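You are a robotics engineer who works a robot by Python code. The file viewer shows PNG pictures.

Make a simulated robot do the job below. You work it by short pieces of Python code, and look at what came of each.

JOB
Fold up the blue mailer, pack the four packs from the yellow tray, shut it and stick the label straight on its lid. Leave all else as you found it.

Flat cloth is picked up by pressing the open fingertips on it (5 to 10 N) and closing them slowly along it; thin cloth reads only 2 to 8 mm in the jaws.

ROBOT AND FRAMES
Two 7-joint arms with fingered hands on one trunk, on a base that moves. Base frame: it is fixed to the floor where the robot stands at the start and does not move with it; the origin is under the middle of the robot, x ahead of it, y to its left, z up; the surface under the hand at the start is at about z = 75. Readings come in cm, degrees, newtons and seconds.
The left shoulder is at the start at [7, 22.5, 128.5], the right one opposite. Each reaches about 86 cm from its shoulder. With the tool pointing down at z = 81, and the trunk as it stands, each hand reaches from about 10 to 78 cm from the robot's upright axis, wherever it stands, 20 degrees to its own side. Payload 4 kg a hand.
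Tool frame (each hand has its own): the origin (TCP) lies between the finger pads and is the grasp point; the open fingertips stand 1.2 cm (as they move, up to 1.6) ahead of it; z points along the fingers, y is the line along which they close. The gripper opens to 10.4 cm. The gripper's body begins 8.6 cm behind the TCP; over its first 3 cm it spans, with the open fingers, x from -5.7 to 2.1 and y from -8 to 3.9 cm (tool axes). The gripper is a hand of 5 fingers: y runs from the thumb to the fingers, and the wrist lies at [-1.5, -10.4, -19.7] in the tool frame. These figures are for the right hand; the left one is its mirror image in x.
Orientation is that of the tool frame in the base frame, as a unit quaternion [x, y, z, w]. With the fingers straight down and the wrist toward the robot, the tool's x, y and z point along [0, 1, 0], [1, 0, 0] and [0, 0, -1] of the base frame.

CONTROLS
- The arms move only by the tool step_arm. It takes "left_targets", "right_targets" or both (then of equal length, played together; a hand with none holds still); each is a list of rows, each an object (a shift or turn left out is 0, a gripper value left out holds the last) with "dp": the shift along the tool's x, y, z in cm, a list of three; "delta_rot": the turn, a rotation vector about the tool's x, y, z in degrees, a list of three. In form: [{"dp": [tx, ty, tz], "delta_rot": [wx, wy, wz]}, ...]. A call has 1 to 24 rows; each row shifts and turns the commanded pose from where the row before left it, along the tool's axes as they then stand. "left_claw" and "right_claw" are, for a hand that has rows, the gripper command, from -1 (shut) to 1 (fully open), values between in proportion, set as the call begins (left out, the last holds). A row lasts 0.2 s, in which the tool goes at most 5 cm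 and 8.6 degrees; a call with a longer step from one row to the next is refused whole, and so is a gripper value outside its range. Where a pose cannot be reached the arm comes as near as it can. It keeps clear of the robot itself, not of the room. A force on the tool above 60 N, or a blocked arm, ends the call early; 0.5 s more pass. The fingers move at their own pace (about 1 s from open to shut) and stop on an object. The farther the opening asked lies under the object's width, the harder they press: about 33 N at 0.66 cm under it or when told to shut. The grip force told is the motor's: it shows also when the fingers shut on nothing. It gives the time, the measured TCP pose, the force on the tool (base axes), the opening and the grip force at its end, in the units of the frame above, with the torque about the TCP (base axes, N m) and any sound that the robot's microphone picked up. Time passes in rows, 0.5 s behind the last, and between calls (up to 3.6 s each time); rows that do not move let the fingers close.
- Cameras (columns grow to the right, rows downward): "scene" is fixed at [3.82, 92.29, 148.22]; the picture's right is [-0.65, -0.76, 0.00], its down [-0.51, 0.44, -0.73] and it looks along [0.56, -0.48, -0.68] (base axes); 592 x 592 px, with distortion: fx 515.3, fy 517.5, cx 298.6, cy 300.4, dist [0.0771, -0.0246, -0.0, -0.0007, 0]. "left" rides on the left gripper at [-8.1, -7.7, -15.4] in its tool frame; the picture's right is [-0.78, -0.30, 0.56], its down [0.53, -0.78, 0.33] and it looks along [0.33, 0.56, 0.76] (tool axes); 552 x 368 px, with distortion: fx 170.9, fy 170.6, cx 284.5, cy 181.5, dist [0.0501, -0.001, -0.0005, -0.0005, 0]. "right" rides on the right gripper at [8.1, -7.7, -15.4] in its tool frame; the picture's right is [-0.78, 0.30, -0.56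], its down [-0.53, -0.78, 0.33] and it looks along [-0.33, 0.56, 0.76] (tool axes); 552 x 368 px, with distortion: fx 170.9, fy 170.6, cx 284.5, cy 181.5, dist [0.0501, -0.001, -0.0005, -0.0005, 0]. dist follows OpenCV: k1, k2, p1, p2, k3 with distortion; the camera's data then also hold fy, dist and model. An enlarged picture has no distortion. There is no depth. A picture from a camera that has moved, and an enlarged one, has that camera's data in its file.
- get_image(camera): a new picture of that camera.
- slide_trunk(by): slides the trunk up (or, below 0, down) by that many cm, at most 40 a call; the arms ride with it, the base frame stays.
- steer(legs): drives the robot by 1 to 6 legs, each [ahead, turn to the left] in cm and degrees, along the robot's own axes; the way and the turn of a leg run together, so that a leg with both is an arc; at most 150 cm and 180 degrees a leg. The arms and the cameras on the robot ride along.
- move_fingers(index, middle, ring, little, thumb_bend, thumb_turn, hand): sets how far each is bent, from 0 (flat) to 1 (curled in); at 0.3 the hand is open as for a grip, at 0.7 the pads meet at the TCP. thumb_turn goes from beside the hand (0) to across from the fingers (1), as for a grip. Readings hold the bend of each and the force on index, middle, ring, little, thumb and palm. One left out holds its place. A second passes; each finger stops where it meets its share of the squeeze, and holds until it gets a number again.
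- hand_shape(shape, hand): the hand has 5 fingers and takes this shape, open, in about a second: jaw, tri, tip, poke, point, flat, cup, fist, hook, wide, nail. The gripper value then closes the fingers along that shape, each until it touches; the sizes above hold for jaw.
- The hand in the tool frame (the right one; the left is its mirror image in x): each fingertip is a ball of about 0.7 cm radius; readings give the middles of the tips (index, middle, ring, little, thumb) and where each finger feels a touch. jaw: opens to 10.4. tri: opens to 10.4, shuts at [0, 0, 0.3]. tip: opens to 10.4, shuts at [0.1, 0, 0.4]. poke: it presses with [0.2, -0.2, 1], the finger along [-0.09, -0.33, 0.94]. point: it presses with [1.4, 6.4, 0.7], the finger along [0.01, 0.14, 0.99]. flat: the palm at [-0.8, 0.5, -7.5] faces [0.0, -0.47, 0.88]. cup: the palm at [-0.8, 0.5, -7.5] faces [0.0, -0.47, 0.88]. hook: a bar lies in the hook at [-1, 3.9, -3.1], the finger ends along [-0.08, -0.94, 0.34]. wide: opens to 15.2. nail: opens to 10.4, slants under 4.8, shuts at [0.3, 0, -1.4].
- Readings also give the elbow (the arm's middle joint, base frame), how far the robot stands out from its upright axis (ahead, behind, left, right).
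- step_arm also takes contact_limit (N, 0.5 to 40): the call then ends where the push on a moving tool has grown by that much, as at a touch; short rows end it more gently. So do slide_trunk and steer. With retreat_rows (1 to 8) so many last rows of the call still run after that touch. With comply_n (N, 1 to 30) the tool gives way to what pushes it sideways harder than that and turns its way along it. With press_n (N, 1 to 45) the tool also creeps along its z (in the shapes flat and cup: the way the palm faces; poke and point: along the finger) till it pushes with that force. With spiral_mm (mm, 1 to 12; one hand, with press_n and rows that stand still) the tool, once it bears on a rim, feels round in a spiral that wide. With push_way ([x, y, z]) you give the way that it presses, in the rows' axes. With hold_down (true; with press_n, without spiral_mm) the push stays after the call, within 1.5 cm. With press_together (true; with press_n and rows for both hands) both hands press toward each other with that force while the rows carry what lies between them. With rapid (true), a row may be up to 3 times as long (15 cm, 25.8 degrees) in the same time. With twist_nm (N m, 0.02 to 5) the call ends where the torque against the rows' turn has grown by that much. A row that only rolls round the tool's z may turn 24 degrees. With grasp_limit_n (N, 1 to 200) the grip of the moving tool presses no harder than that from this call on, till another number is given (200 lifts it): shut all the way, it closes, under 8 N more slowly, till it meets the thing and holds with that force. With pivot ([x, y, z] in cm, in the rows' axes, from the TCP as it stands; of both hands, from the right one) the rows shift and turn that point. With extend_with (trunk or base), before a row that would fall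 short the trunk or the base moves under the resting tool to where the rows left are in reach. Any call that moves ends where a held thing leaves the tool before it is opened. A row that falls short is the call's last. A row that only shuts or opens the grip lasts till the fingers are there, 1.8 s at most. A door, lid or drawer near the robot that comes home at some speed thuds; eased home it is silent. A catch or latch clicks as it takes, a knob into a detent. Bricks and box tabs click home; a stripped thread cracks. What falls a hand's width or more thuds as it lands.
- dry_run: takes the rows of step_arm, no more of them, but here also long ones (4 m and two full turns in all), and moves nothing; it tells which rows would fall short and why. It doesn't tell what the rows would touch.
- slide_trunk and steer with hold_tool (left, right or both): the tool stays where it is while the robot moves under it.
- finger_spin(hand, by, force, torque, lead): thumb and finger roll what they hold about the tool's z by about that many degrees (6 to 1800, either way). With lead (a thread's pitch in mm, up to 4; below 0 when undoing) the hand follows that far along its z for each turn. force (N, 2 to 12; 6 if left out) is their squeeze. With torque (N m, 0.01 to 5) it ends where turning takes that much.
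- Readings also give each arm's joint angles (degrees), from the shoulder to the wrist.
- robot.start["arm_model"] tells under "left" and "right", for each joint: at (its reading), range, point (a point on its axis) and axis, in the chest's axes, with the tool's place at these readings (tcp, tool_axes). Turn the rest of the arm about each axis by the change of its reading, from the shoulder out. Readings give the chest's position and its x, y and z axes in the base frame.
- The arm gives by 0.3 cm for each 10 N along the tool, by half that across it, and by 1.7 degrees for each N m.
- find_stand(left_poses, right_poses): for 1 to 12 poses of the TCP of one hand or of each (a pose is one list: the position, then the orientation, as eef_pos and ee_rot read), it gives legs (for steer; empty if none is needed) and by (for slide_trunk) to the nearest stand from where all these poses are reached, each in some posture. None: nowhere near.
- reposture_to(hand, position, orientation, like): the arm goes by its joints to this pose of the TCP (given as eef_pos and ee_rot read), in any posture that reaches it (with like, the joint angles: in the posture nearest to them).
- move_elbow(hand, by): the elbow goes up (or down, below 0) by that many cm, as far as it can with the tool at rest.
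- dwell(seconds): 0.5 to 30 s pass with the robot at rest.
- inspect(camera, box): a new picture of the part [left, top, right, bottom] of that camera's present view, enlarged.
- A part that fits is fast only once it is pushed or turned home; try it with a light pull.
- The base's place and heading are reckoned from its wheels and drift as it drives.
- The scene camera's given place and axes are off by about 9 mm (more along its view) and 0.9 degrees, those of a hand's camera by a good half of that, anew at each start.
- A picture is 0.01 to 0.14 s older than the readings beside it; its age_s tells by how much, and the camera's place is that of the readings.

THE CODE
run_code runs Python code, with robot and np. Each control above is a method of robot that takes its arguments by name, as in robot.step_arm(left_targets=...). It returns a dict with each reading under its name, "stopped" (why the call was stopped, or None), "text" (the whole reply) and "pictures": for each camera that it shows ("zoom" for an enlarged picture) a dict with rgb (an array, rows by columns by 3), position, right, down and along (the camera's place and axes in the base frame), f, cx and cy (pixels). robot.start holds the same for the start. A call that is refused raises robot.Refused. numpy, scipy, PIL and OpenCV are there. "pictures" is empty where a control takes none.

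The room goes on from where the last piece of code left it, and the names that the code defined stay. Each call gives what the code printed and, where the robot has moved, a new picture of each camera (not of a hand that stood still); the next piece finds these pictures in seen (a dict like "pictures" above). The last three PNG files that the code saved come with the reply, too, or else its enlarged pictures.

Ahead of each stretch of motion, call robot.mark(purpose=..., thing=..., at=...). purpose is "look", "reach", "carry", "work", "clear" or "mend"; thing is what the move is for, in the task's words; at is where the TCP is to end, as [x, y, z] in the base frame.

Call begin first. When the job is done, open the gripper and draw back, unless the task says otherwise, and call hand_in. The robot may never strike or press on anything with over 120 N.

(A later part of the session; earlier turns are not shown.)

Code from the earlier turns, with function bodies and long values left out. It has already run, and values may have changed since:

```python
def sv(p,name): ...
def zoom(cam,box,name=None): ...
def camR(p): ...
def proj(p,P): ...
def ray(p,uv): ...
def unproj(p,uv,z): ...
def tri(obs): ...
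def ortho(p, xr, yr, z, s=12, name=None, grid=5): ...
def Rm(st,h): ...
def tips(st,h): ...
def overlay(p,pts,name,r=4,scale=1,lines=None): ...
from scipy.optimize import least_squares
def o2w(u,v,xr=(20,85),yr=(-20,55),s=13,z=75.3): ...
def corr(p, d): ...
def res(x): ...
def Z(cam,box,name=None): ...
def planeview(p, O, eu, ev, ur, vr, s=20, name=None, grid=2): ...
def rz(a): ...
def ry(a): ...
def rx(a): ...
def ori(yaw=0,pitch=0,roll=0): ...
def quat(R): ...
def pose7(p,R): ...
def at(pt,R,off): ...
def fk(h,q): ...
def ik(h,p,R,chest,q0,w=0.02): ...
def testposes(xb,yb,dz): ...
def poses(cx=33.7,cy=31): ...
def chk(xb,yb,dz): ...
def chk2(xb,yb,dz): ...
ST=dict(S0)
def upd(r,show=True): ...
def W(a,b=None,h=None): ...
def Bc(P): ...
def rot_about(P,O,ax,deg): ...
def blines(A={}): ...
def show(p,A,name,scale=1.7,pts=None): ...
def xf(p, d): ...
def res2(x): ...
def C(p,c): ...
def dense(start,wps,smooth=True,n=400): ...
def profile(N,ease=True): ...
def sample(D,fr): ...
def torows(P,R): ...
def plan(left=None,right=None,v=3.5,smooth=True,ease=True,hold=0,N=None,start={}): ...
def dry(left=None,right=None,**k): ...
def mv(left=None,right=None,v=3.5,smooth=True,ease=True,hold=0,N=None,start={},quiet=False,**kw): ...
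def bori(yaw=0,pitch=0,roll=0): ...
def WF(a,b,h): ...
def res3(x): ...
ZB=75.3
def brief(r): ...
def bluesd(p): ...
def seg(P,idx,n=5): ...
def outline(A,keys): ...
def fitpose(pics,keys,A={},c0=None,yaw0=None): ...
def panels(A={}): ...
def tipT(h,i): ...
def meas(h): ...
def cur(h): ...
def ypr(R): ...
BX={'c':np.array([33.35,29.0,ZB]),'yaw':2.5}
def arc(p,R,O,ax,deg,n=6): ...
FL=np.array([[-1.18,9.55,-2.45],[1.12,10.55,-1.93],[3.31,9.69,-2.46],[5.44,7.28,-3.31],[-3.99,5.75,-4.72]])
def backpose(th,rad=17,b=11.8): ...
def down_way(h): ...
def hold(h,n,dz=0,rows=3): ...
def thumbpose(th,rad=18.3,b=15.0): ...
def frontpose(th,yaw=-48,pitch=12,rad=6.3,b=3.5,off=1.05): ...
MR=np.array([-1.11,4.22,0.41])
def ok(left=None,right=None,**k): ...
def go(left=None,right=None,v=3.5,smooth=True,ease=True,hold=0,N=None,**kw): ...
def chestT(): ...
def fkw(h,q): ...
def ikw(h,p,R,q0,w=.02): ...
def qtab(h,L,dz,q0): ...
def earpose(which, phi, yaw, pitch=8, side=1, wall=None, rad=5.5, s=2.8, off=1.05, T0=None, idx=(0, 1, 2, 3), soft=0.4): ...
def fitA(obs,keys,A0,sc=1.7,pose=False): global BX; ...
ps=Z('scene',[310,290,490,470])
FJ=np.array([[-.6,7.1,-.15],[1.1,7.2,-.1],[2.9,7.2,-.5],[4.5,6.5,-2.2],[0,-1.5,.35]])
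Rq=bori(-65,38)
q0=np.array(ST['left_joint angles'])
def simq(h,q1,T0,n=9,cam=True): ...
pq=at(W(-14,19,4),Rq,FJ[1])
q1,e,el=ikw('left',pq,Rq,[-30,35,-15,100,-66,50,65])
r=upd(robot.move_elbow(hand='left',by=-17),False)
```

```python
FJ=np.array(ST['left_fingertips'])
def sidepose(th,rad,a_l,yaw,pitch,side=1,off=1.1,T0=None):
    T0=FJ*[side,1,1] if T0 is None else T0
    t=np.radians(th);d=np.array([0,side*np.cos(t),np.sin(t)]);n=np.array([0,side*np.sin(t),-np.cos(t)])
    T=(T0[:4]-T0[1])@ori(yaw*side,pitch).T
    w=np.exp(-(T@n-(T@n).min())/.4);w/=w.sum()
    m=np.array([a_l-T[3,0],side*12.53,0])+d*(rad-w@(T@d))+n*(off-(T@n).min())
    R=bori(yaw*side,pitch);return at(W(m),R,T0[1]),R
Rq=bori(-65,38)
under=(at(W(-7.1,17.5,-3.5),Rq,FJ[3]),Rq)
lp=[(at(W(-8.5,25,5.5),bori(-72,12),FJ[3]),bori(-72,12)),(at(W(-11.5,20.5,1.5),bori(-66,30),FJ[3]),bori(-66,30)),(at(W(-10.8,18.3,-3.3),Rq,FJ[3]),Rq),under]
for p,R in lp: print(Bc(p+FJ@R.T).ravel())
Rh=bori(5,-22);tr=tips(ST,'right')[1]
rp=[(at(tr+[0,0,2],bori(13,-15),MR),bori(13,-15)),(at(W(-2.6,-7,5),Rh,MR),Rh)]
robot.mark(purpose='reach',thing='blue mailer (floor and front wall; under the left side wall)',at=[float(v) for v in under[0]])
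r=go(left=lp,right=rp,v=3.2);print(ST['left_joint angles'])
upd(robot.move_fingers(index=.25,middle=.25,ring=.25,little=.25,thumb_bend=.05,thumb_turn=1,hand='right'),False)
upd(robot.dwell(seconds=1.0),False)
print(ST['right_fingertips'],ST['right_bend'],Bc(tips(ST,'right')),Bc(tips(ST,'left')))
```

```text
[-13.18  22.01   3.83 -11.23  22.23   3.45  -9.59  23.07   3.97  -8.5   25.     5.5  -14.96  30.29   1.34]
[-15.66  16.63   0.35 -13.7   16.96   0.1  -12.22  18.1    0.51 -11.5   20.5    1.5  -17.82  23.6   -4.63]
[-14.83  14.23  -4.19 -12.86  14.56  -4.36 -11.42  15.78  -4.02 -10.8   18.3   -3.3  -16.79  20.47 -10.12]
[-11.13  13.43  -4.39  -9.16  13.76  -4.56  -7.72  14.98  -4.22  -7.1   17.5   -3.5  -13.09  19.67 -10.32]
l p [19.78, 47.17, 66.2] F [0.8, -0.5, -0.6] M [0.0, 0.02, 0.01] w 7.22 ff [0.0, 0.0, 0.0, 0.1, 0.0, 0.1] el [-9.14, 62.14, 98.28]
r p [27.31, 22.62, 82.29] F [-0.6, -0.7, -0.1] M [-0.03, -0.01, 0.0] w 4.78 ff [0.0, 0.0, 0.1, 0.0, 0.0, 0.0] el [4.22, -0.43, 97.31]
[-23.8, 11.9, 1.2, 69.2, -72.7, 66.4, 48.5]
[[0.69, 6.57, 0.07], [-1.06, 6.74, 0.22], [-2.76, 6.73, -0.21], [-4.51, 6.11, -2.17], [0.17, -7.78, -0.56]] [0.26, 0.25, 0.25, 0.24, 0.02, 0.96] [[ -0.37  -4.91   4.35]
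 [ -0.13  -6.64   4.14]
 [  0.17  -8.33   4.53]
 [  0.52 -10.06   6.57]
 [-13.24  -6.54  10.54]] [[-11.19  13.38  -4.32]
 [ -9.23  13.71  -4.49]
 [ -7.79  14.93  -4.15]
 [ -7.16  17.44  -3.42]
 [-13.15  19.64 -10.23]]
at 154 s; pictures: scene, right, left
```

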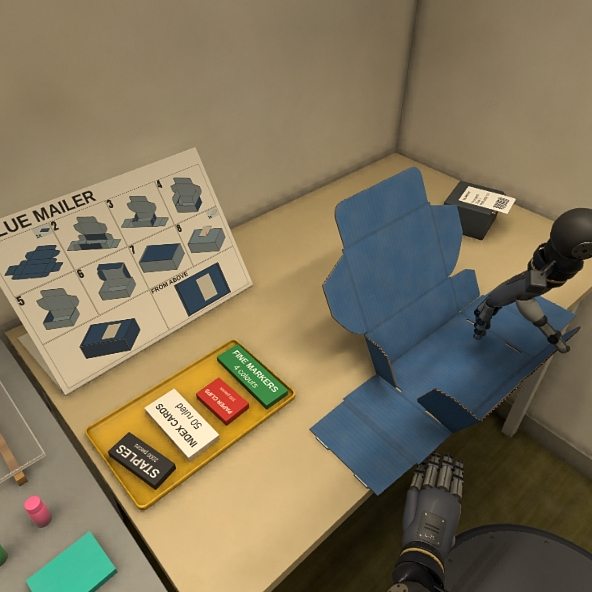

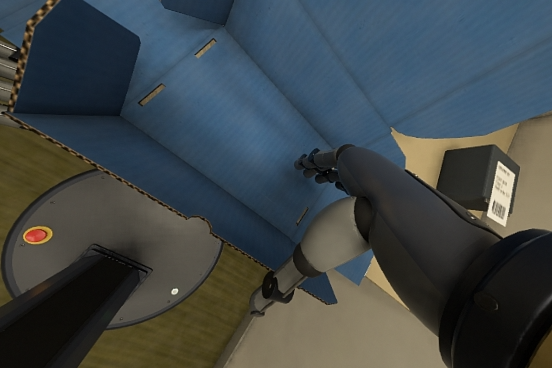

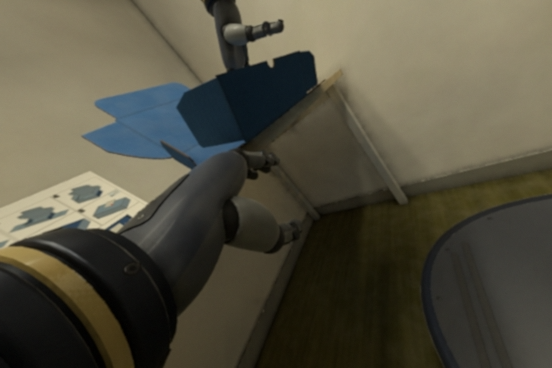

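```python
FR=np.array(ST['right_fingertips']);Rh=bori(5,-22)
robot.mark(purpose='work',thing='blue mailer (hold the floor down and the front wall upright)',at=[float(v) for v in at(W(-.8,-6.6,.8),Rh,FR[1])])
r=go(right=[(at(W(-.8,-6.6,1.05),Rh,FR[1]),Rh)],v=1.5,quiet=True)
r=hold('right',14,-.3,4)
upd(robot.move_fingers(thumb_bend=.45,hand='right'),False)
r=hold('right',14,0,3)
print(ST['right_fingertips'],ST['right_bend'],Bc(tips(ST,'right')))
A={'back':63,'wL':8,'front':86,'efL':78,'ebL':70}
show(Z('right',[0,0,368,368]),A,'o1.png');show(Z('scene',[370,260,592,482]),A,'o2.png')
```

```text
* left_mean force [0.44, -0.01, -0.38]
  * right_mean force [-2.99, -2.87, 14.6]
  * right_still pressing with 14
  * right_touch [None, [-0.78, 7.34, 0.82], None, None, None]
l p [19.77, 47.24, 66.23] F [0.3, 0.2, 0.4] M [0.0, 0.03, -0.02] w 7.22 ff [0.1, 0.0, 0.1, 0.0, 0.0, 0.1] el [-9.06, 62.13, 98.11]
r p [26.67, 22.6, 78.73] F [-5.4, -2.1, 14.9] M [-0.08, -0.81, -0.2] w 12.76 ff [0.1, 14.5, 0.0, 0.0, 0.0, 0.1] el [1.99, -0.83, 97.47]
  * left_mean force [0.29, -0.25, -0.04]
  * right_mean force [1.5, -0.61, 13.84]
  * right_still pressing with 14
  * right_touch [None, [-0.75, 6.94, 1.08], None, None, [-0.38, -3.74, -3.31]]
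l p [19.77, 47.28, 66.21] F [0.5, 0.6, -0.2] M [-0.02, 0.04, 0.01] w 7.22 ff [0.0, 0.0, 0.1, 0.0, 0.1, 0.0] el [-9.03, 62.14, 98.29]
r p [27.03, 22.67, 78.62] F [1.1, -0.9, 13.9] M [-0.05, -0.81, -0.07] w 9.22 ff [0.0, 11.8, 0.0, 0.1, 2.0, 0.1] el [2.42, -0.52, 97.55]
[[0.69, 6.57, 0.07], [-1.0, 6.59, 0.46], [-2.76, 6.73, -0.21], [-4.51, 6.11, -2.17], [-0.76, -3.96, 0.06]] [0.26, 0.26, 0.25, 0.24, 0.36, 1.0] [[ -0.52  -4.88   0.99]
 [ -0.5   -6.58   0.63]
 [  0.01  -8.3    1.23]
 [  0.24 -10.02   3.3 ]
 [-10.26  -7.1    4.63]]
at 158 s; pictures: scene, right, o1.png, o2.png
```

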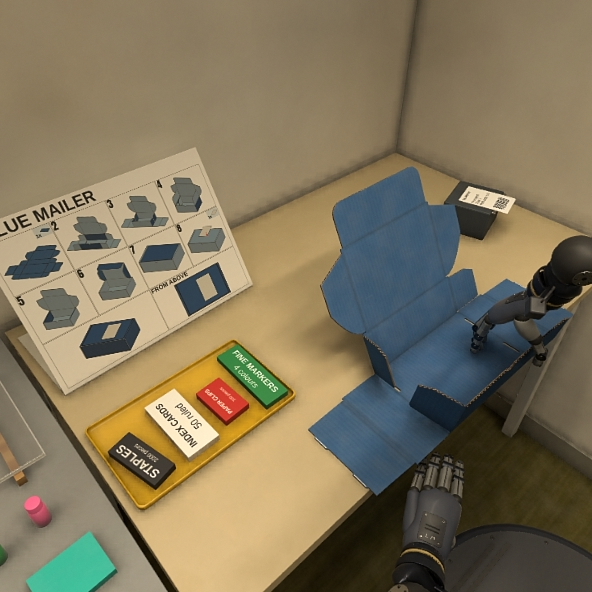

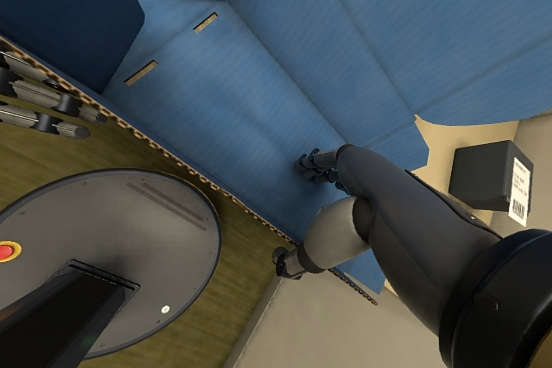

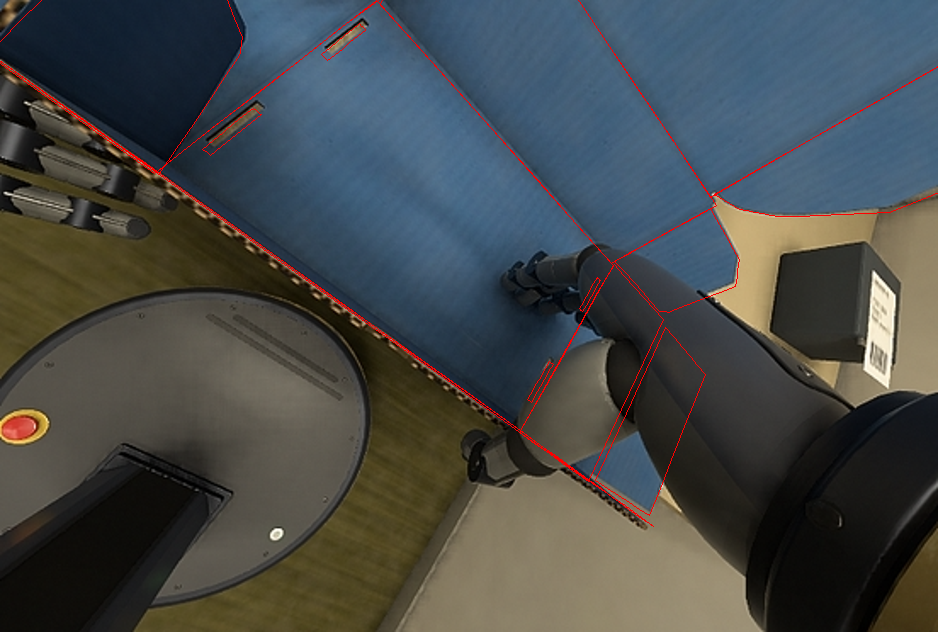

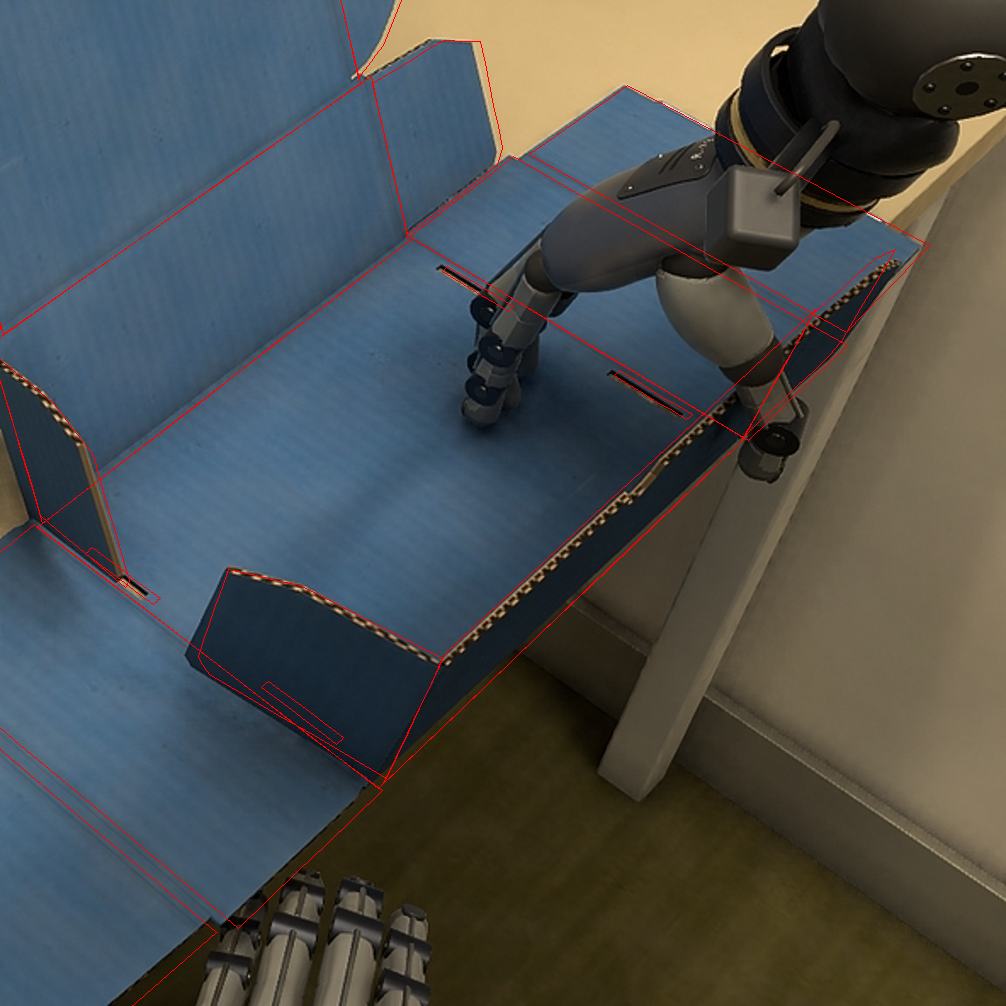

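```python
BX={'c':np.array([33.5,29.1,ZB]),'yaw':2.4}
upd(robot.move_fingers(thumb_bend=.2,hand='right'),False)
r=hold('right',14,0,1)
SA=[(at(W(-7.1,17.5,-1),Rq,FJ[3]),Rq),sidepose(22,6,-6.8,-65,34),sidepose(40,6.3,-5.2,-66,28),sidepose(55,7,-3,-70,25),sidepose(68,8.5,-.5,-76,26),sidepose(78,11,1,-83,28),sidepose(85,14.3,2,-89,30)]
for p,R in SA: print(Bc(p+FJ@R.T).ravel())
robot.mark(purpose='work',thing='blue mailer (fold the left side wall up)',at=[float(v) for v in SA[-1][0]])
r=go(left=SA,v=1.4,hold=2);print(ST['left_joint angles'],Bc(tips(ST,'left')))
A={'back':63,'wL':8,'front':72,'efL':85,'ebL':85,'oL':84,'iL':2}
show(Z('right',[0,0,368,368]),A,'o1.png');show(Z('scene',[310,270,510,470]),A,'o2.png')
```

```text
* left_mean force [0.1, 0.23, -0.15]
  * right_mean force [-0.47, -0.7, 10.8]
  * right_still pressing with 14
  * right_touch [None, [-0.83, 7.13, 0.71], None, None, [0.11, -4.69, -2.87]]
l p [19.78, 47.27, 66.23] F [-0.2, 0.6, -0.2] M [0.0, -0.03, -0.01] w 7.22 ff [0.1, 0.0, 0.0, 0.0, 0.0, 0.0] el [-9.03, 62.14, 98.29]
r p [26.66, 22.67, 78.61] F [-0.8, -1.6, 11.3] M [-0.04, -0.61, -0.08] w 11.19 ff [0.0, 9.6, 0.1, 0.0, 1.7, 0.0] el [2.42, -0.52, 97.55]
[-11.12  13.42  -1.89  -9.16  13.76  -2.06  -7.72  14.98  -1.72  -7.1   17.5   -1.   -13.09  19.65  -7.82]
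[-10.86  17.76   0.93  -8.9   18.1    0.72  -7.45  19.3    1.09  -6.8   21.77   1.95 -12.98  24.35  -4.54]
[ -9.37  17.93   3.09  -7.42  18.26   2.83  -5.93  19.39   3.25  -5.2   21.76   4.31 -11.6   25.05  -1.63]
[-7.45 17.43  5.07 -5.49 17.64  4.79 -3.91 18.64  5.23 -3.   20.89  6.38 -9.26 24.91  0.75]
[-5.29 16.76  7.52 -3.31 16.75  7.25 -1.64 17.59  7.68 -0.5  19.76  8.8  -6.28 24.31  3.06]
[-4.11 16.11 10.62 -2.15 15.86 10.36 -0.39 16.5  10.77  1.   18.55 11.83 -4.16 23.57  5.89]
[-3.34 15.32 14.25 -1.41 14.86 14.    0.4  15.33 14.41  2.   17.26 15.4  -2.6  22.58  9.27]
STOPPED stopped in row 12 (right hand): the held thing left the tool; the commanded pose is now the measured one
  * left_touch [None, None, [3.01, 8.05, -1.89], None, None]
  * right_still pressing with 14
  * right_touch [None, [-0.84, 7.21, 0.94], None, None, [0.14, -4.45, -2.95]]
  * stopped in row 12 (right hand) the held thing left the tool; the commanded pose is now the measured one
l p [21.69, 52.52, 74.91] F [-1.8, 1.9, -1.6] M [0.0, 0.03, 0.02] w 7.24 ff [0.1, 0.0, 1.9, 0.1, 0.0, 0.0] el [-12.3, 69.18, 102.14]
r p [27.17, 22.73, 78.61] F [3.9, -0.3, 15.8] M [0.01, -1.09, -0.04] w 11.2 ff [0.0, 14.9, 0.1, 0.0, 0.6, 0.0] el [2.2, -0.99, 97.72]
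[-32.3, 25.1, 1.3, 98.2, -82.4, 57.2, 76.8] [[ -9.13  17.74   3.28]
 [ -7.17  18.04   3.01]
 [ -5.43  19.14   3.68]
 [ -4.49  21.26   5.34]
 [-11.26  24.98  -1.31]]
at 163 s; pictures: scene, right, left, o1.png, o2.png
```

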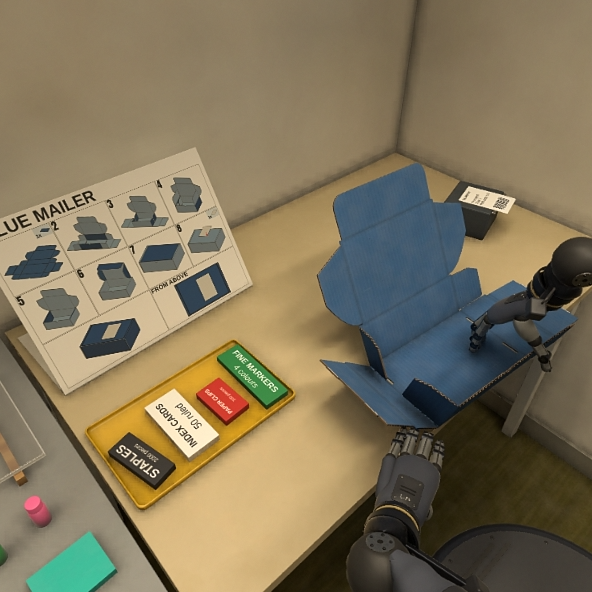

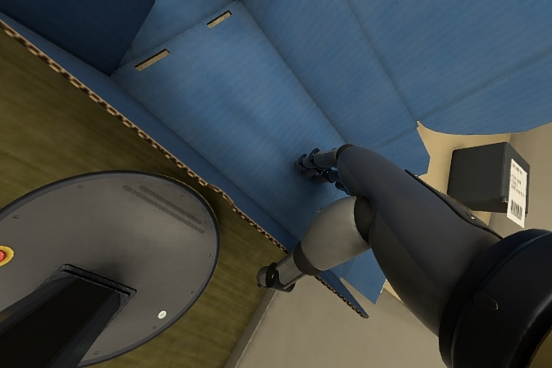

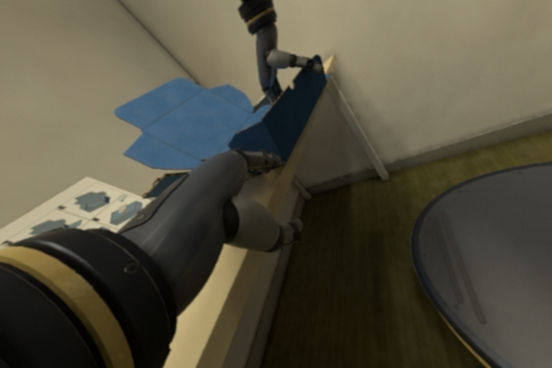

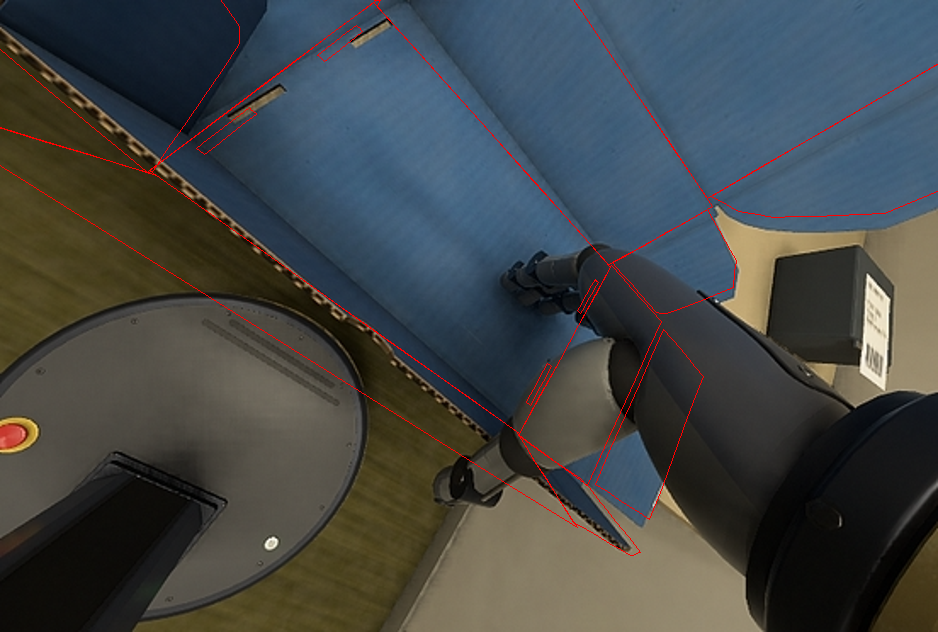

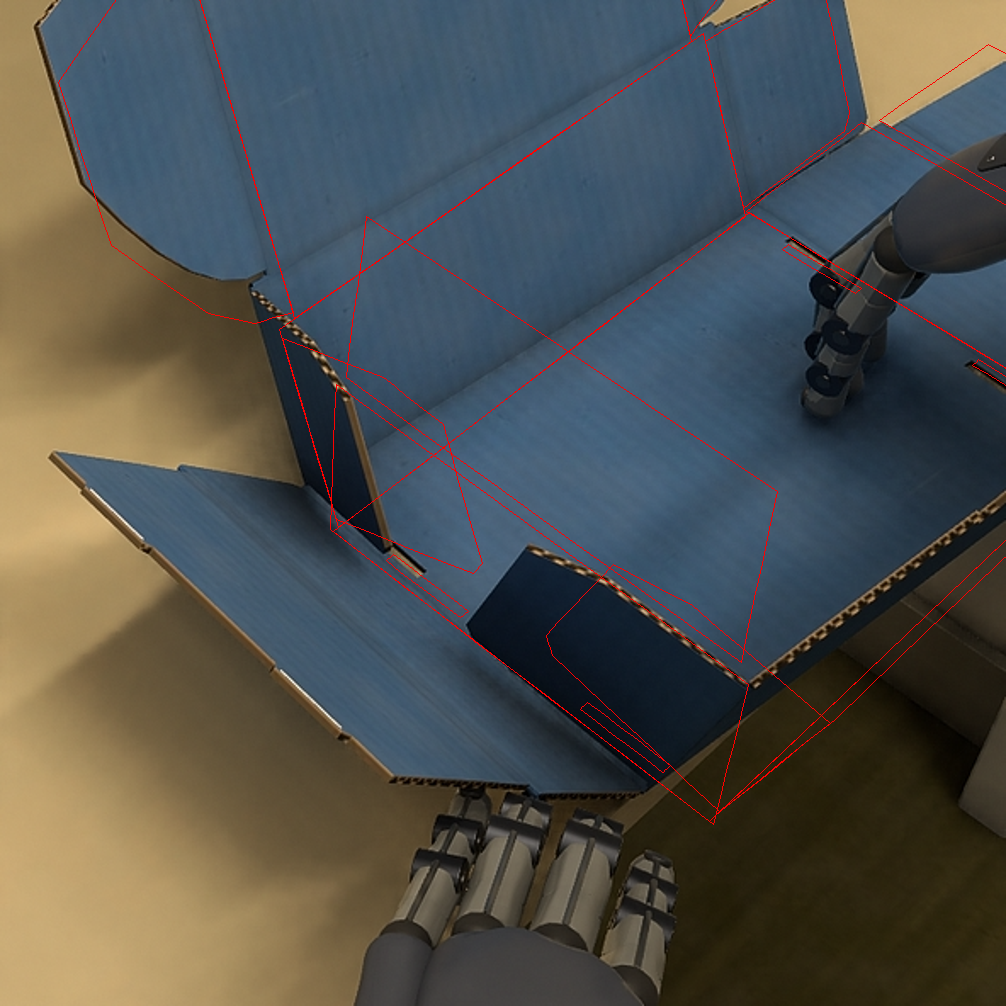

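```python
ps=Z('scene',[310,270,510,470]);pr=Z('right',[0,0,368,368])
def slotc(p,uv,k): return (p,uv,k,slice(None))
def fitG(obs,keys,A0,free=(0,1,2),sc=1.7):
    # obs: (picture, uv, panel, vertex or None for the centre); free: of x,y,yaw,roll,pitch,z
    B0=dict(BX)
    def f(x):
        A=dict(A0);A.update(zip(keys,x));d=np.zeros(6);d[list(free)]=x[len(keys):]
        D=panels(A);Q=rz(B0['yaw']+d[2])@rx(d[3])@ry(d[4]);c=B0['c']+[d[0],d[1],d[5]]
        return np.concatenate([proj(p,c+Q@(D[k].mean(0) if i is None else D[k][i]))[0]-((np.array(uv)+.5)/sc-.5) for p,uv,k,i in obs])
    s=least_squares(f,[A0.get(k,0) for k in keys]+[0]*len(free));d=np.zeros(6);d[list(free)]=s.x[len(keys):]
    A=dict(A0);A.update(zip(keys,map(float,s.x)));B={'c':B0['c']+[d[0],d[1],0],'yaw':B0['yaw']+d[2]}
    print({k:round(A[k],1) for k in keys},B,'roll,pitch,z',d[3:],'res',np.round(s.fun,1));return A,B
obs=[(pr,(257,101),'sL-4',None),(pr,(371,32),'sL4',None),(ps,(748,683),'front',2),(ps,(57,455),'iL',2),(ps,(396,777),'iL',1),(ps,(180,466),'oL',2),(ps,(866,122),'oR',2),(ps,(748,208),'floor',3),
 (ps,(531,547),'efL',3),(ps,(351,398),'ebL',3),(ps,(42,26),'wL',4),(ps,(85,183),'wL',3),(pr,(645,525),'iR',2)]
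obs=obs[:6]+obs[7:12]
A,B=fitG(obs,['oL','iL','front','back','efL','ebL','wL'],{'oL':35,'front':80,'back':63,'efL':78,'ebL':70,'wL':8},free=(0,1,2,3,4,5))
```

```text
{'oL': 40.6, 'iL': 0.9, 'front': 74.7, 'back': 61.1, 'efL': 78.1, 'ebL': 71.6, 'wL': 11.3} {'c': array([34.87, 29.06, 75.3 ]), 'yaw': np.float64(-1.8386867175736925)} roll,pitch,z [ 0.67 -0.82 -0.44] res [ 0.4  1.7 -0.2 -0.5  1.4  0.6 -1.9 -2.   0.8  1.2  0.1  0.1  0.3  0.5 -1.6 -1.4  0.2  0.4 -1.4 -1.9  1.3  2.2]
at 163 s; pictures: 421_zoom.png, 422_zoom.png
```

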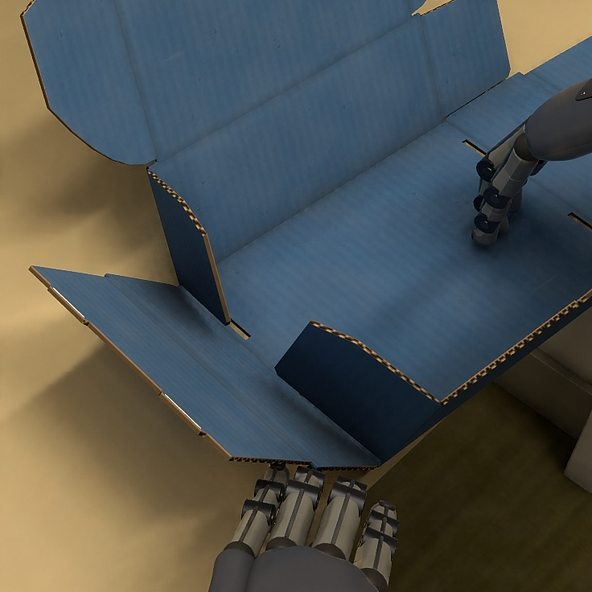

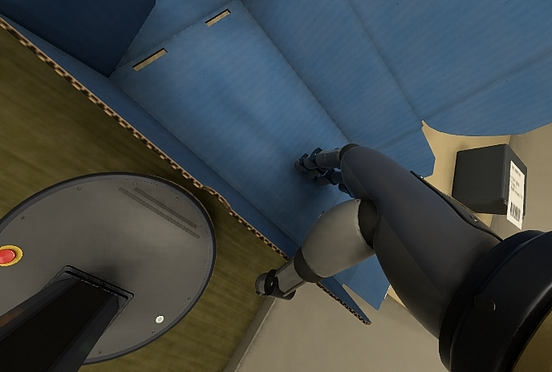

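```python
BX=B;print(Bc(tips(ST,'left')),Bc(tips(ST,'right')))
ea,eb,ez=rz(BX['yaw']).T
p,R=cur('right');O=p+R@FR[1]
rp=arc(p,R,O,rz(7)@[-1,0,0],7,2)
r=go(right=rp,N=3,hold=4,press_n=24,push_way=down_way('right'),hold_down=True)
def sidepose(th,rad,a_r,yaw,pitch,roll=0,side=1,off=1.1,T0=None):
    T0=FJ*[side,1,1] if T0 is None else T0
    t=np.radians(th);d=np.array([0,side*np.cos(t),np.sin(t)]);n=np.array([0,side*np.sin(t),-np.cos(t)])
    T=(T0[:4]-T0[1])@ori(yaw*side,pitch,roll*side).T
    w=np.exp(-(T@n-(T@n).min())/.4);w/=w.sum()
    m=np.array([a_r-T[2,0],side*12.53,0])+d*(rad-w@(T@d))+n*(off-(T@n).min())
    R=bori(yaw*side,pitch,roll*side);return at(W(m),R,T0[1]),R
SA=[sidepose(45,7,-7.3,-76,24,3),sidepose(51,7,-7.0,-90,19,6),sidepose(57,7,-4,-91,19,6),sidepose(66,8,-1.2,-90,22,3),sidepose(77,11,0.2,-90,27,0),sidepose(85,14.3,.5,-90,30,0)]
for p,R in SA: print(Bc(p+FJ@R.T).ravel())
print(ok(left=SA,v=1.5))
```

```text
[[-11.78  17.02   3.28]
 [ -9.85  17.46   3.01]
 [ -8.2   18.68   3.68]
 [ -7.42  20.87   5.34]
 [-14.44  24.08  -1.31]] [[ -1.49  -4.92   1.09]
 [ -1.02  -6.71   0.75]
 [ -0.7   -8.29   1.33]
 [ -0.37  -9.99   3.39]
 [-13.17  -7.42   5.26]]
  * left_mean force [-0.02, 0.37, -1.1]
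  * left_touch [None, None, None, [4.47, 7.91, -3.13], None]
  * right_mean force [0.87, -0.31, 22.59]
  * right_still pressing with 24
  * right_touch [None, [-0.72, 7.12, 0.84], None, None, [0.16, -4.51, -3.35]]
l p [21.67, 52.5, 74.94] F [-0.2, -0.1, -1.6] M [0.01, 0.11, 0.02] w 7.24 ff [0.0, 0.0, 0.0, 1.4, 0.0, 0.0] el [-12.3, 69.18, 102.14]
r p [27.06, 23.01, 78.22] F [1.4, -1.0, 21.0] M [-0.09, -1.36, -0.06] w 11.01 ff [0.0, 20.5, 0.0, 0.1, 1.2, 0.0] el [2.99, 0.99, 97.17]
[-10.92  18.09   4.    -8.93  18.14   3.8   -7.3   18.99   4.33  -6.25  21.13   5.59 -11.92  25.81  -0.15]
[-10.71  17.75   4.24  -8.75  17.38   4.09  -7.    17.79   4.75  -5.57  19.52   6.24  -9.78  25.84   0.82]
[-7.71 17.38  4.9  -5.76 16.97  4.75 -4.   17.36  5.41 -2.54 19.06  6.9  -6.64 25.45  1.48]
[-4.93 17.07  6.77 -2.99 16.65  6.55 -1.2  17.07  7.1   0.33 18.84  8.42 -4.03 24.95  2.89]
[-3.54 16.51 10.53 -1.62 16.03 10.27  0.2  16.45 10.69  1.83 18.29 11.78 -2.68 24.01  5.94]
[-3.24 15.36 14.24 -1.32 14.86 14.    0.5  15.3  14.4   2.13 17.2  15.39 -2.38 22.6   9.26]
True
at 165 s; pictures: scene, right
```

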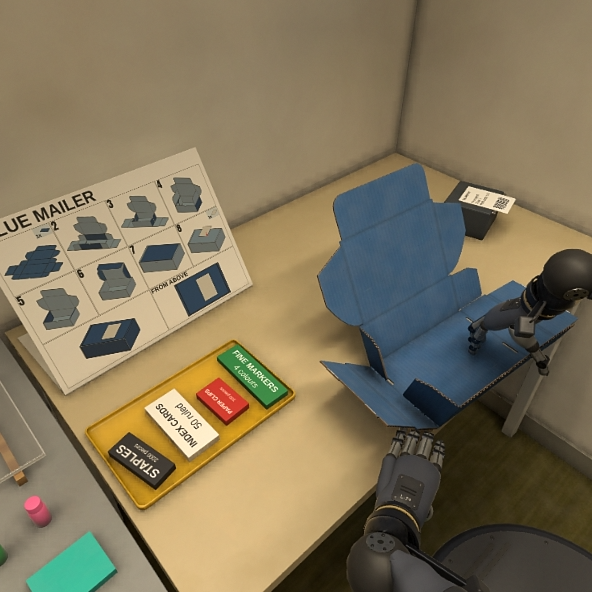

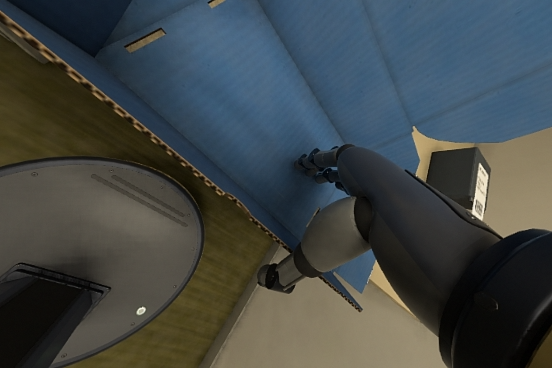

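```python
print(Bc(tips(ST,'left')),Bc(tips(ST,'right')),ypr(Rm(ST,'right')),ST['right_fingertips'],ST['left_fingertips'])
A.update(oL=40,iL=0)
ps=Z('scene',[370,375,470,475]);show(ps,A,'o1.png');show(Z('left',[215,110,335,230]),A,'o2.png');show(Z('right',[0,0,368,368]),A,'o3.png')
```

```text
[[-11.79  17.01   3.31]
 [ -9.86  17.45   3.04]
 [ -8.42  18.64   3.39]
 [ -7.48  20.67   5.61]
 [-14.46  24.06  -1.28]] [[ -1.55  -4.95   0.66]
 [ -1.05  -6.62   0.85]
 [ -0.79  -8.26   1.32]
 [ -0.52  -9.7    3.59]
 [-13.09  -6.9    4.82]] [  4.46 -18.68  -7.91] [[0.69, 6.57, 0.07], [-1.05, 6.8, 0.03], [-2.76, 6.73, -0.21], [-4.51, 6.11, -2.17], [-0.01, -5.83, -0.03]] [[-0.84, 7.3, -0.4], [1.08, 7.61, 0.06], [2.9, 7.42, -0.44], [4.66, 7.2, -3.05], [0.02, -1.46, 0.29]]
at 165 s; pictures: o1.png, o2.png, o3.png
```

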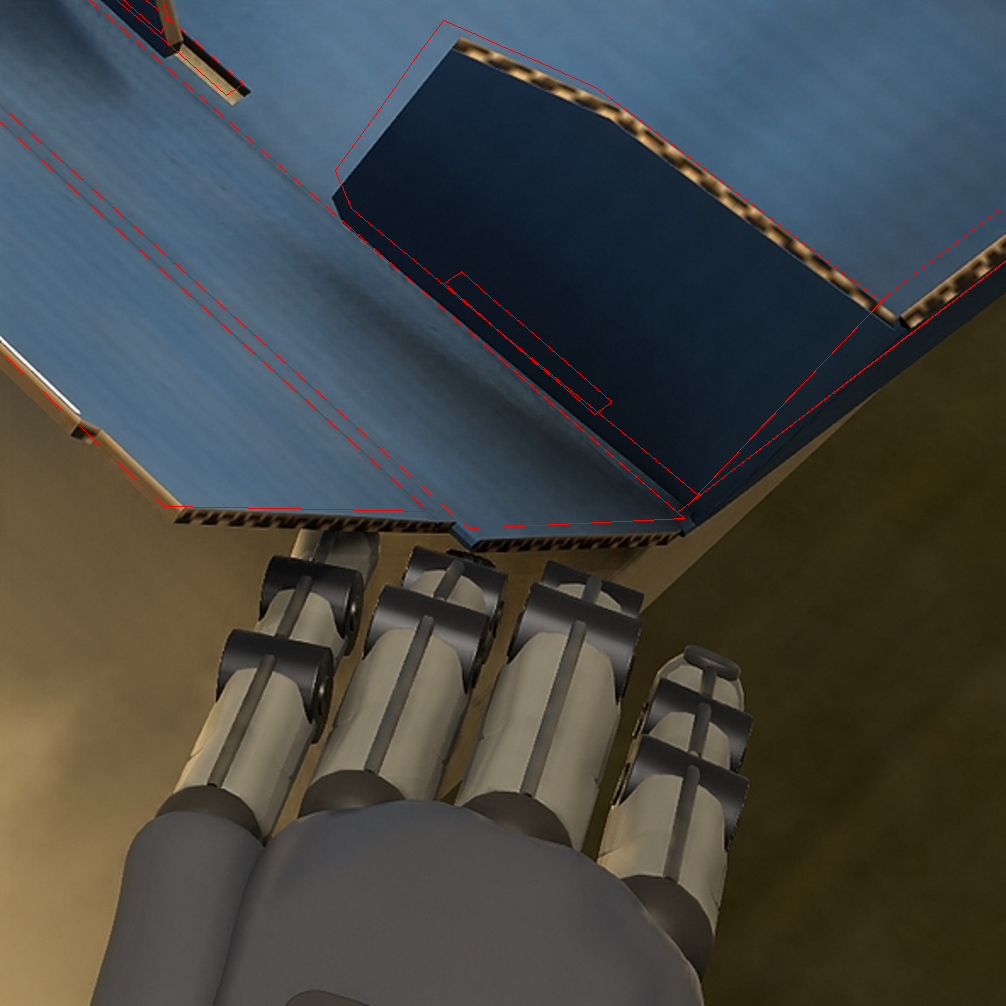

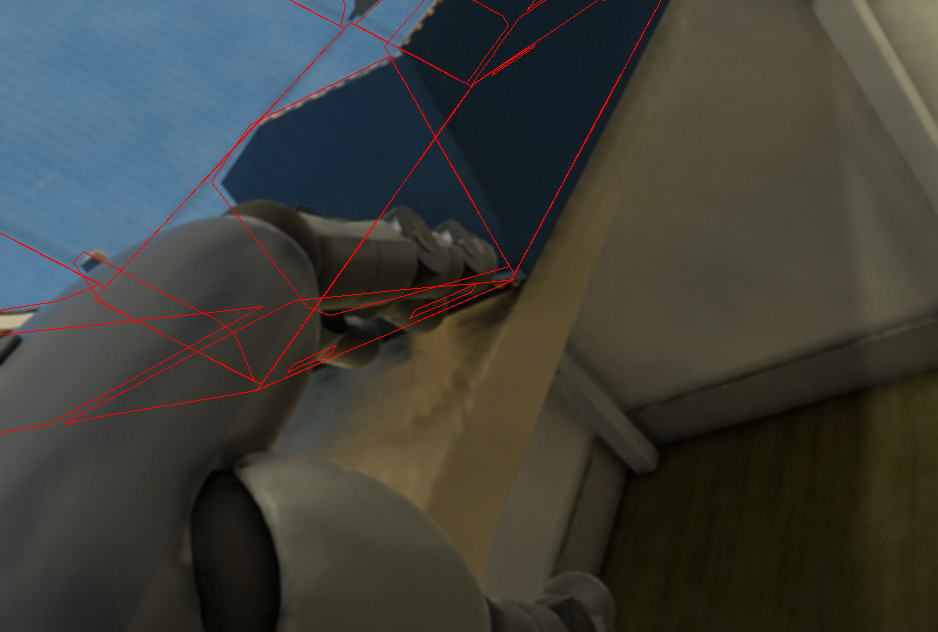

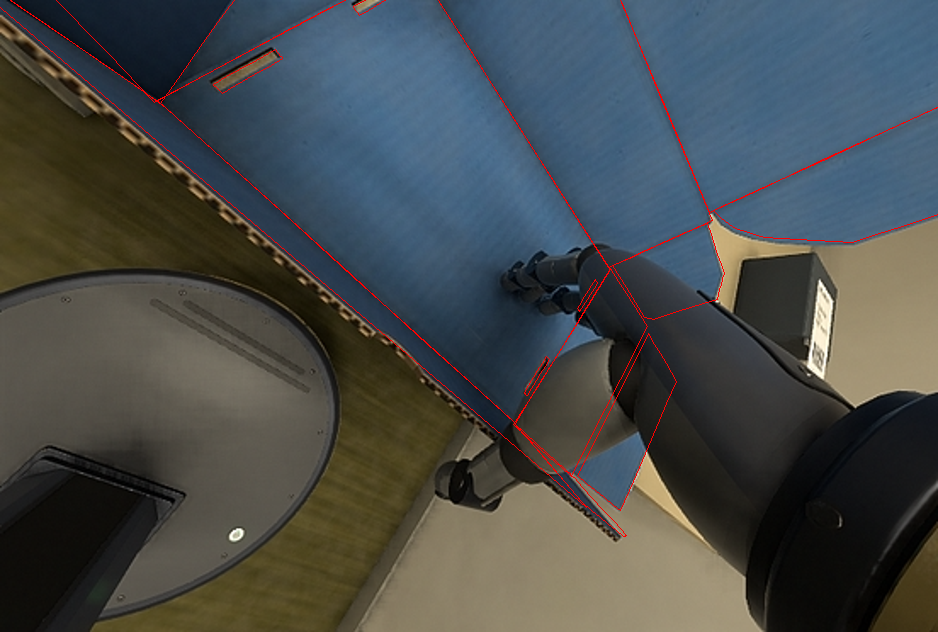

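```python
p,R=cur('right');O=p+R@FR[1]
r=go(right=arc(p,R,O,rz(7)@[-1,0,0],5,2),N=2,hold=3,press_n=24,push_way=down_way('right'),hold_down=True)
upd(robot.move_fingers(index=.42,middle=.42,ring=.42,hand='left'),False)
LT=np.array([4.6,6.8,-2.7])
def littlepose(th,rad,a,yaw,pitch,off=1.0):
    t=np.radians(th);R=bori(yaw,pitch)
    return at(W(a,12.53+rad*np.cos(t)+off*np.sin(t),rad*np.sin(t)-off*np.cos(t)),R,LT),R
SA=[littlepose(42,11,-6.2,-68,27),littlepose(50,13.5,-3,-80,27),littlepose(58,15,1.6,-90,29)]
robot.mark(purpose='work',thing='blue mailer (fold the left side wall up)',at=[float(v) for v in SA[-1][0]])
r=go(left=SA,v=1.3,hold=2);print(ST['left_joint angles'],Bc(tips(ST,'left')))
A.update(oL=58,iL=1,front=73)
show(Z('right',[0,0,368,368]),A,'o1.png');show(Z('scene',[310,270,510,470]),A,'o2.png')
```

```text
* left_mean force [0.05, 0.23, -1.36]
  * left_touch [None, None, None, [4.5, 8.12, -3.35], None]
  * right_mean force [0.84, 1.56, 25.56]
  * right_still pressing with 24
  * right_touch [None, [-0.73, 7.12, 1.03], None, None, [0.27, -4.21, -3.79]]
l p [21.64, 52.57, 74.91] F [-1.0, 1.0, -1.8] M [-0.02, 0.05, 0.07] w 7.24 ff [0.0, 0.0, 0.1, 1.4, 0.0, 0.1] el [-12.3, 69.18, 102.14]
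r p [27.1, 23.45, 78.13] F [-0.7, 1.9, 21.4] M [-0.12, -1.43, 0.09] w 10.88 ff [0.0, 21.3, 0.0, 0.0, 0.3, 0.0] el [3.68, 1.94, 96.53]
STOPPED stopped in row 4 (right hand): the held thing left the tool; the commanded pose is now the measured one
  * left_touch [None, None, None, [4.29, 8.18, -3.55], None]
  * right_still pressing with 24
  * right_touch [None, [-0.84, 7.28, 1.05], None, None, [0.23, -4.01, -3.84]]
  * stopped in row 4 (right hand) the held thing left the tool; the commanded pose is now the measured one
l p [22.5, 53.02, 75.84] F [-0.7, 0.6, -1.2] M [0.01, 0.12, 0.07] w 4.29 ff [0.0, 0.0, 0.1, 1.3, 0.1, 0.0] el [-10.74, 70.48, 102.18]
r p [27.1, 23.61, 78.23] F [0.8, 4.2, 25.8] M [0.01, -1.59, 0.33] w 11.17 ff [0.0, 23.0, 0.0, 0.0, 3.3, 0.0] el [3.92, 2.13, 96.41]
[-29.9, 27.4, 0.5, 98.0, -82.1, 59.3, 78.7] [[-12.06  19.69   2.16]
 [-10.41  20.36   2.2 ]
 [ -8.93  21.19   2.56]
 [ -6.73  20.8    7.01]
 [-13.6   24.62  -0.38]]
at 170 s; pictures: scene, right, left, o1.png, o2.png
```

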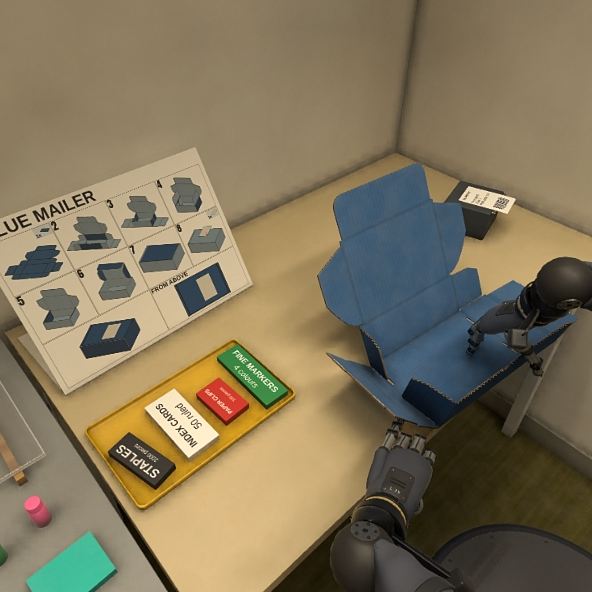

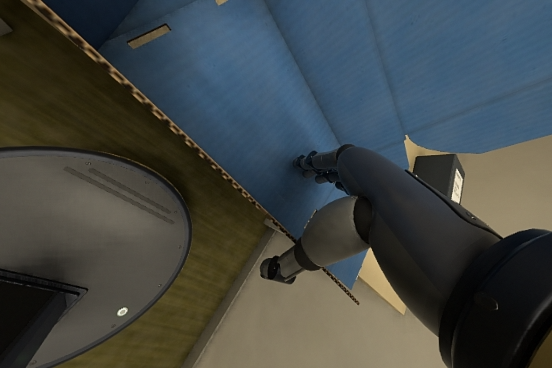

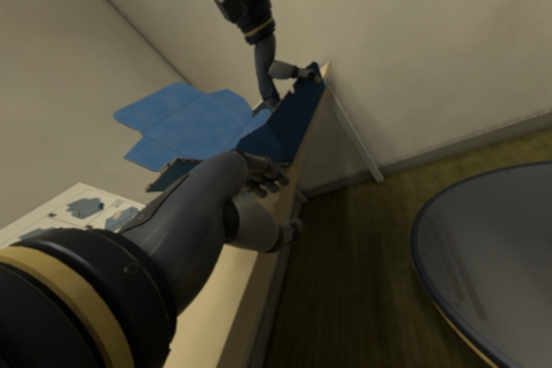

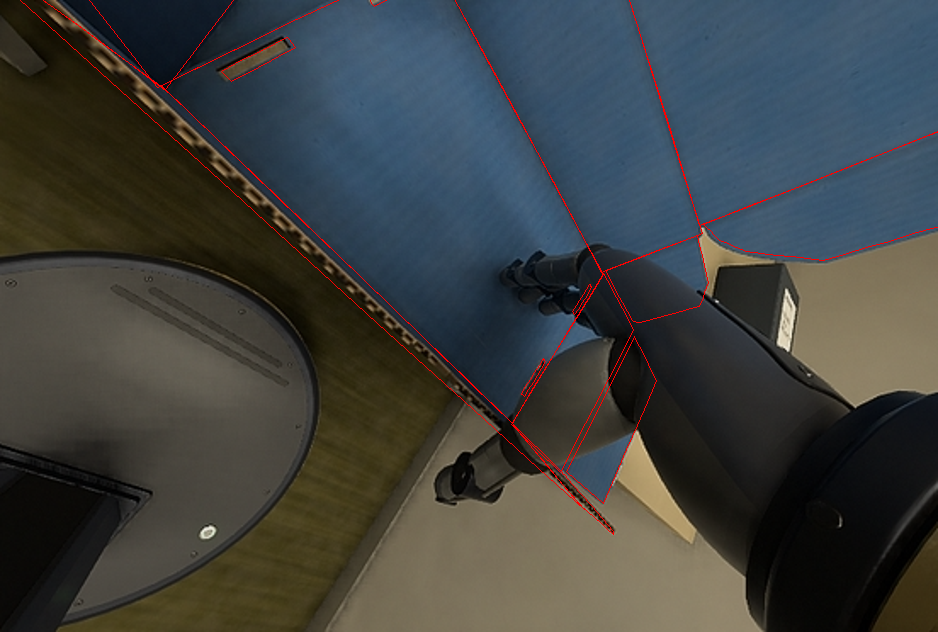

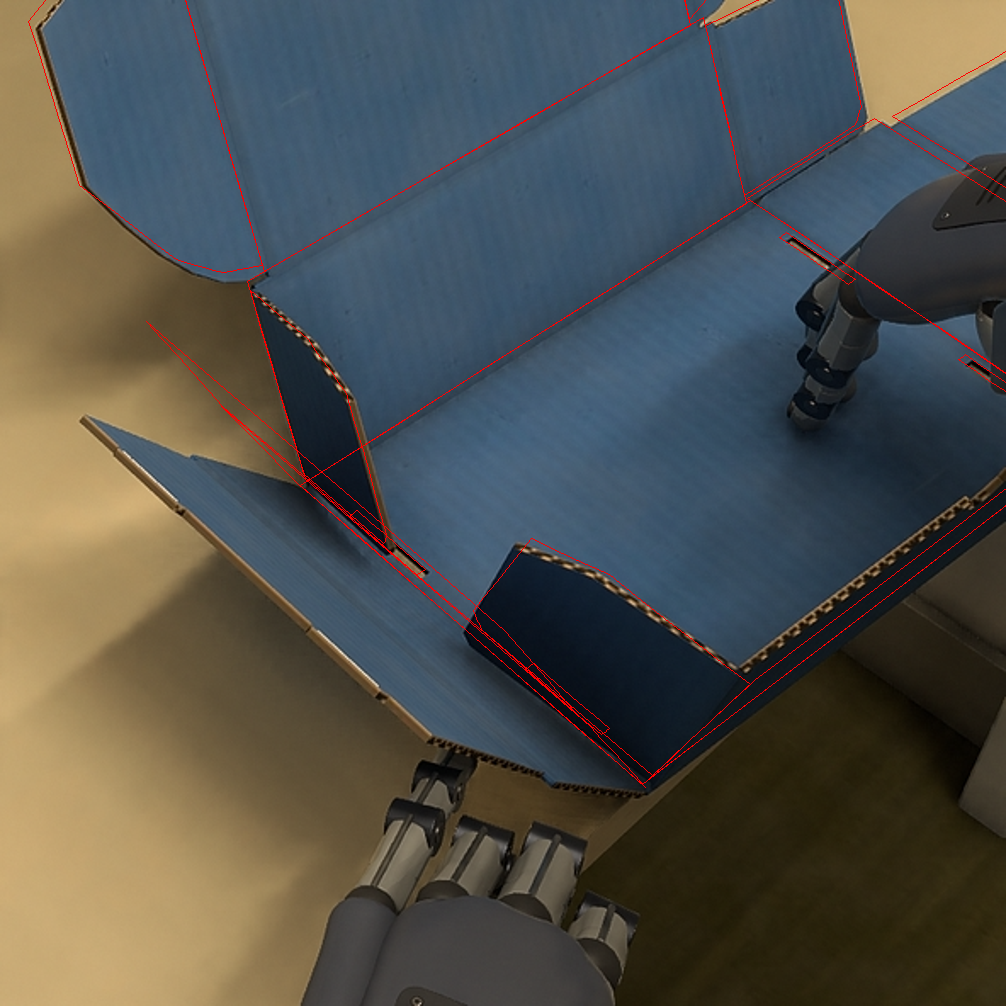

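```python
upd(robot.move_fingers(thumb_bend=.45,hand='right'),False)
r=hold('right',20,0,2)
LT=np.array([4.6,7.2,-3.1])
SA=[littlepose(51,13.5,-3,-80,27),littlepose(60,15,1.8,-90,29)]
r=go(left=SA,v=1.3,hold=2);print(ST['left_joint angles'],Bc(tips(ST,'left')))
A.update(oL=60,iL=1,front=85)
show(Z('right',[0,0,368,368]),A,'o1.png');show(Z('scene',[310,270,510,470]),A,'o2.png')
```

```text
* left_mean force [-0.08, 0.79, -1.02]
  * left_touch [None, None, None, [4.55, 8.68, -4.71], None]
  * right_mean force [0.2, 4.18, 19.57]
  * right_still pressing with 20
  * right_touch [[1.08, 7.36, 0.33], [-0.65, 7.46, 0.71], None, None, [-0.24, -3.02, -4.3]]
l p [22.54, 53.07, 75.74] F [-0.1, 0.6, -0.8] M [0.01, 0.03, 0.03] w 4.29 ff [0.0, 0.1, 0.1, 1.2, 0.1, 0.0] el [-10.98, 70.11, 101.93]
r p [26.87, 23.51, 78.17] F [0.6, 3.6, 18.0] M [0.09, -1.32, 0.15] w 8.01 ff [4.8, 13.3, 0.0, 0.1, 1.0, 0.1] el [3.38, 2.32, 96.56]
  * left_mean force [-0.08, 0.65, -0.33]
  * left_touch [None, [1.09, 6.84, -3.78], None, None, None]
  * right_mean force [1.58, 4.11, 20.74]
  * right_still pressing with 20
  * right_touch [None, [-0.65, 7.18, 1.07], None, None, [-0.33, -2.98, -4.06]]
l p [32.83, 54.77, 81.72] F [0.5, 0.2, -0.6] M [0.02, 0.06, 0.07] w 4.29 ff [0.0, 0.7, 0.0, 0.0, 0.0, 0.0] el [5.24, 74.07, 101.16]
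r p [27.08, 23.5, 78.29] F [1.7, 3.9, 21.0] M [0.02, -1.47, 0.26] w 7.88 ff [0.0, 20.7, 0.0, 0.0, 1.0, 0.1] el [3.81, 2.09, 96.38]
[2.2, 34.3, -11.4, 82.2, -78.5, 84.5, 81.0] [[-3.5  21.74  8.19]
 [-1.72 21.66  8.25]
 [-0.03 21.82  8.6 ]
 [ 1.65 22.49 13.1 ]
 [-2.84 26.77  5.45]]
at 176 s; pictures: scene, right, left, o1.png, o2.png
```

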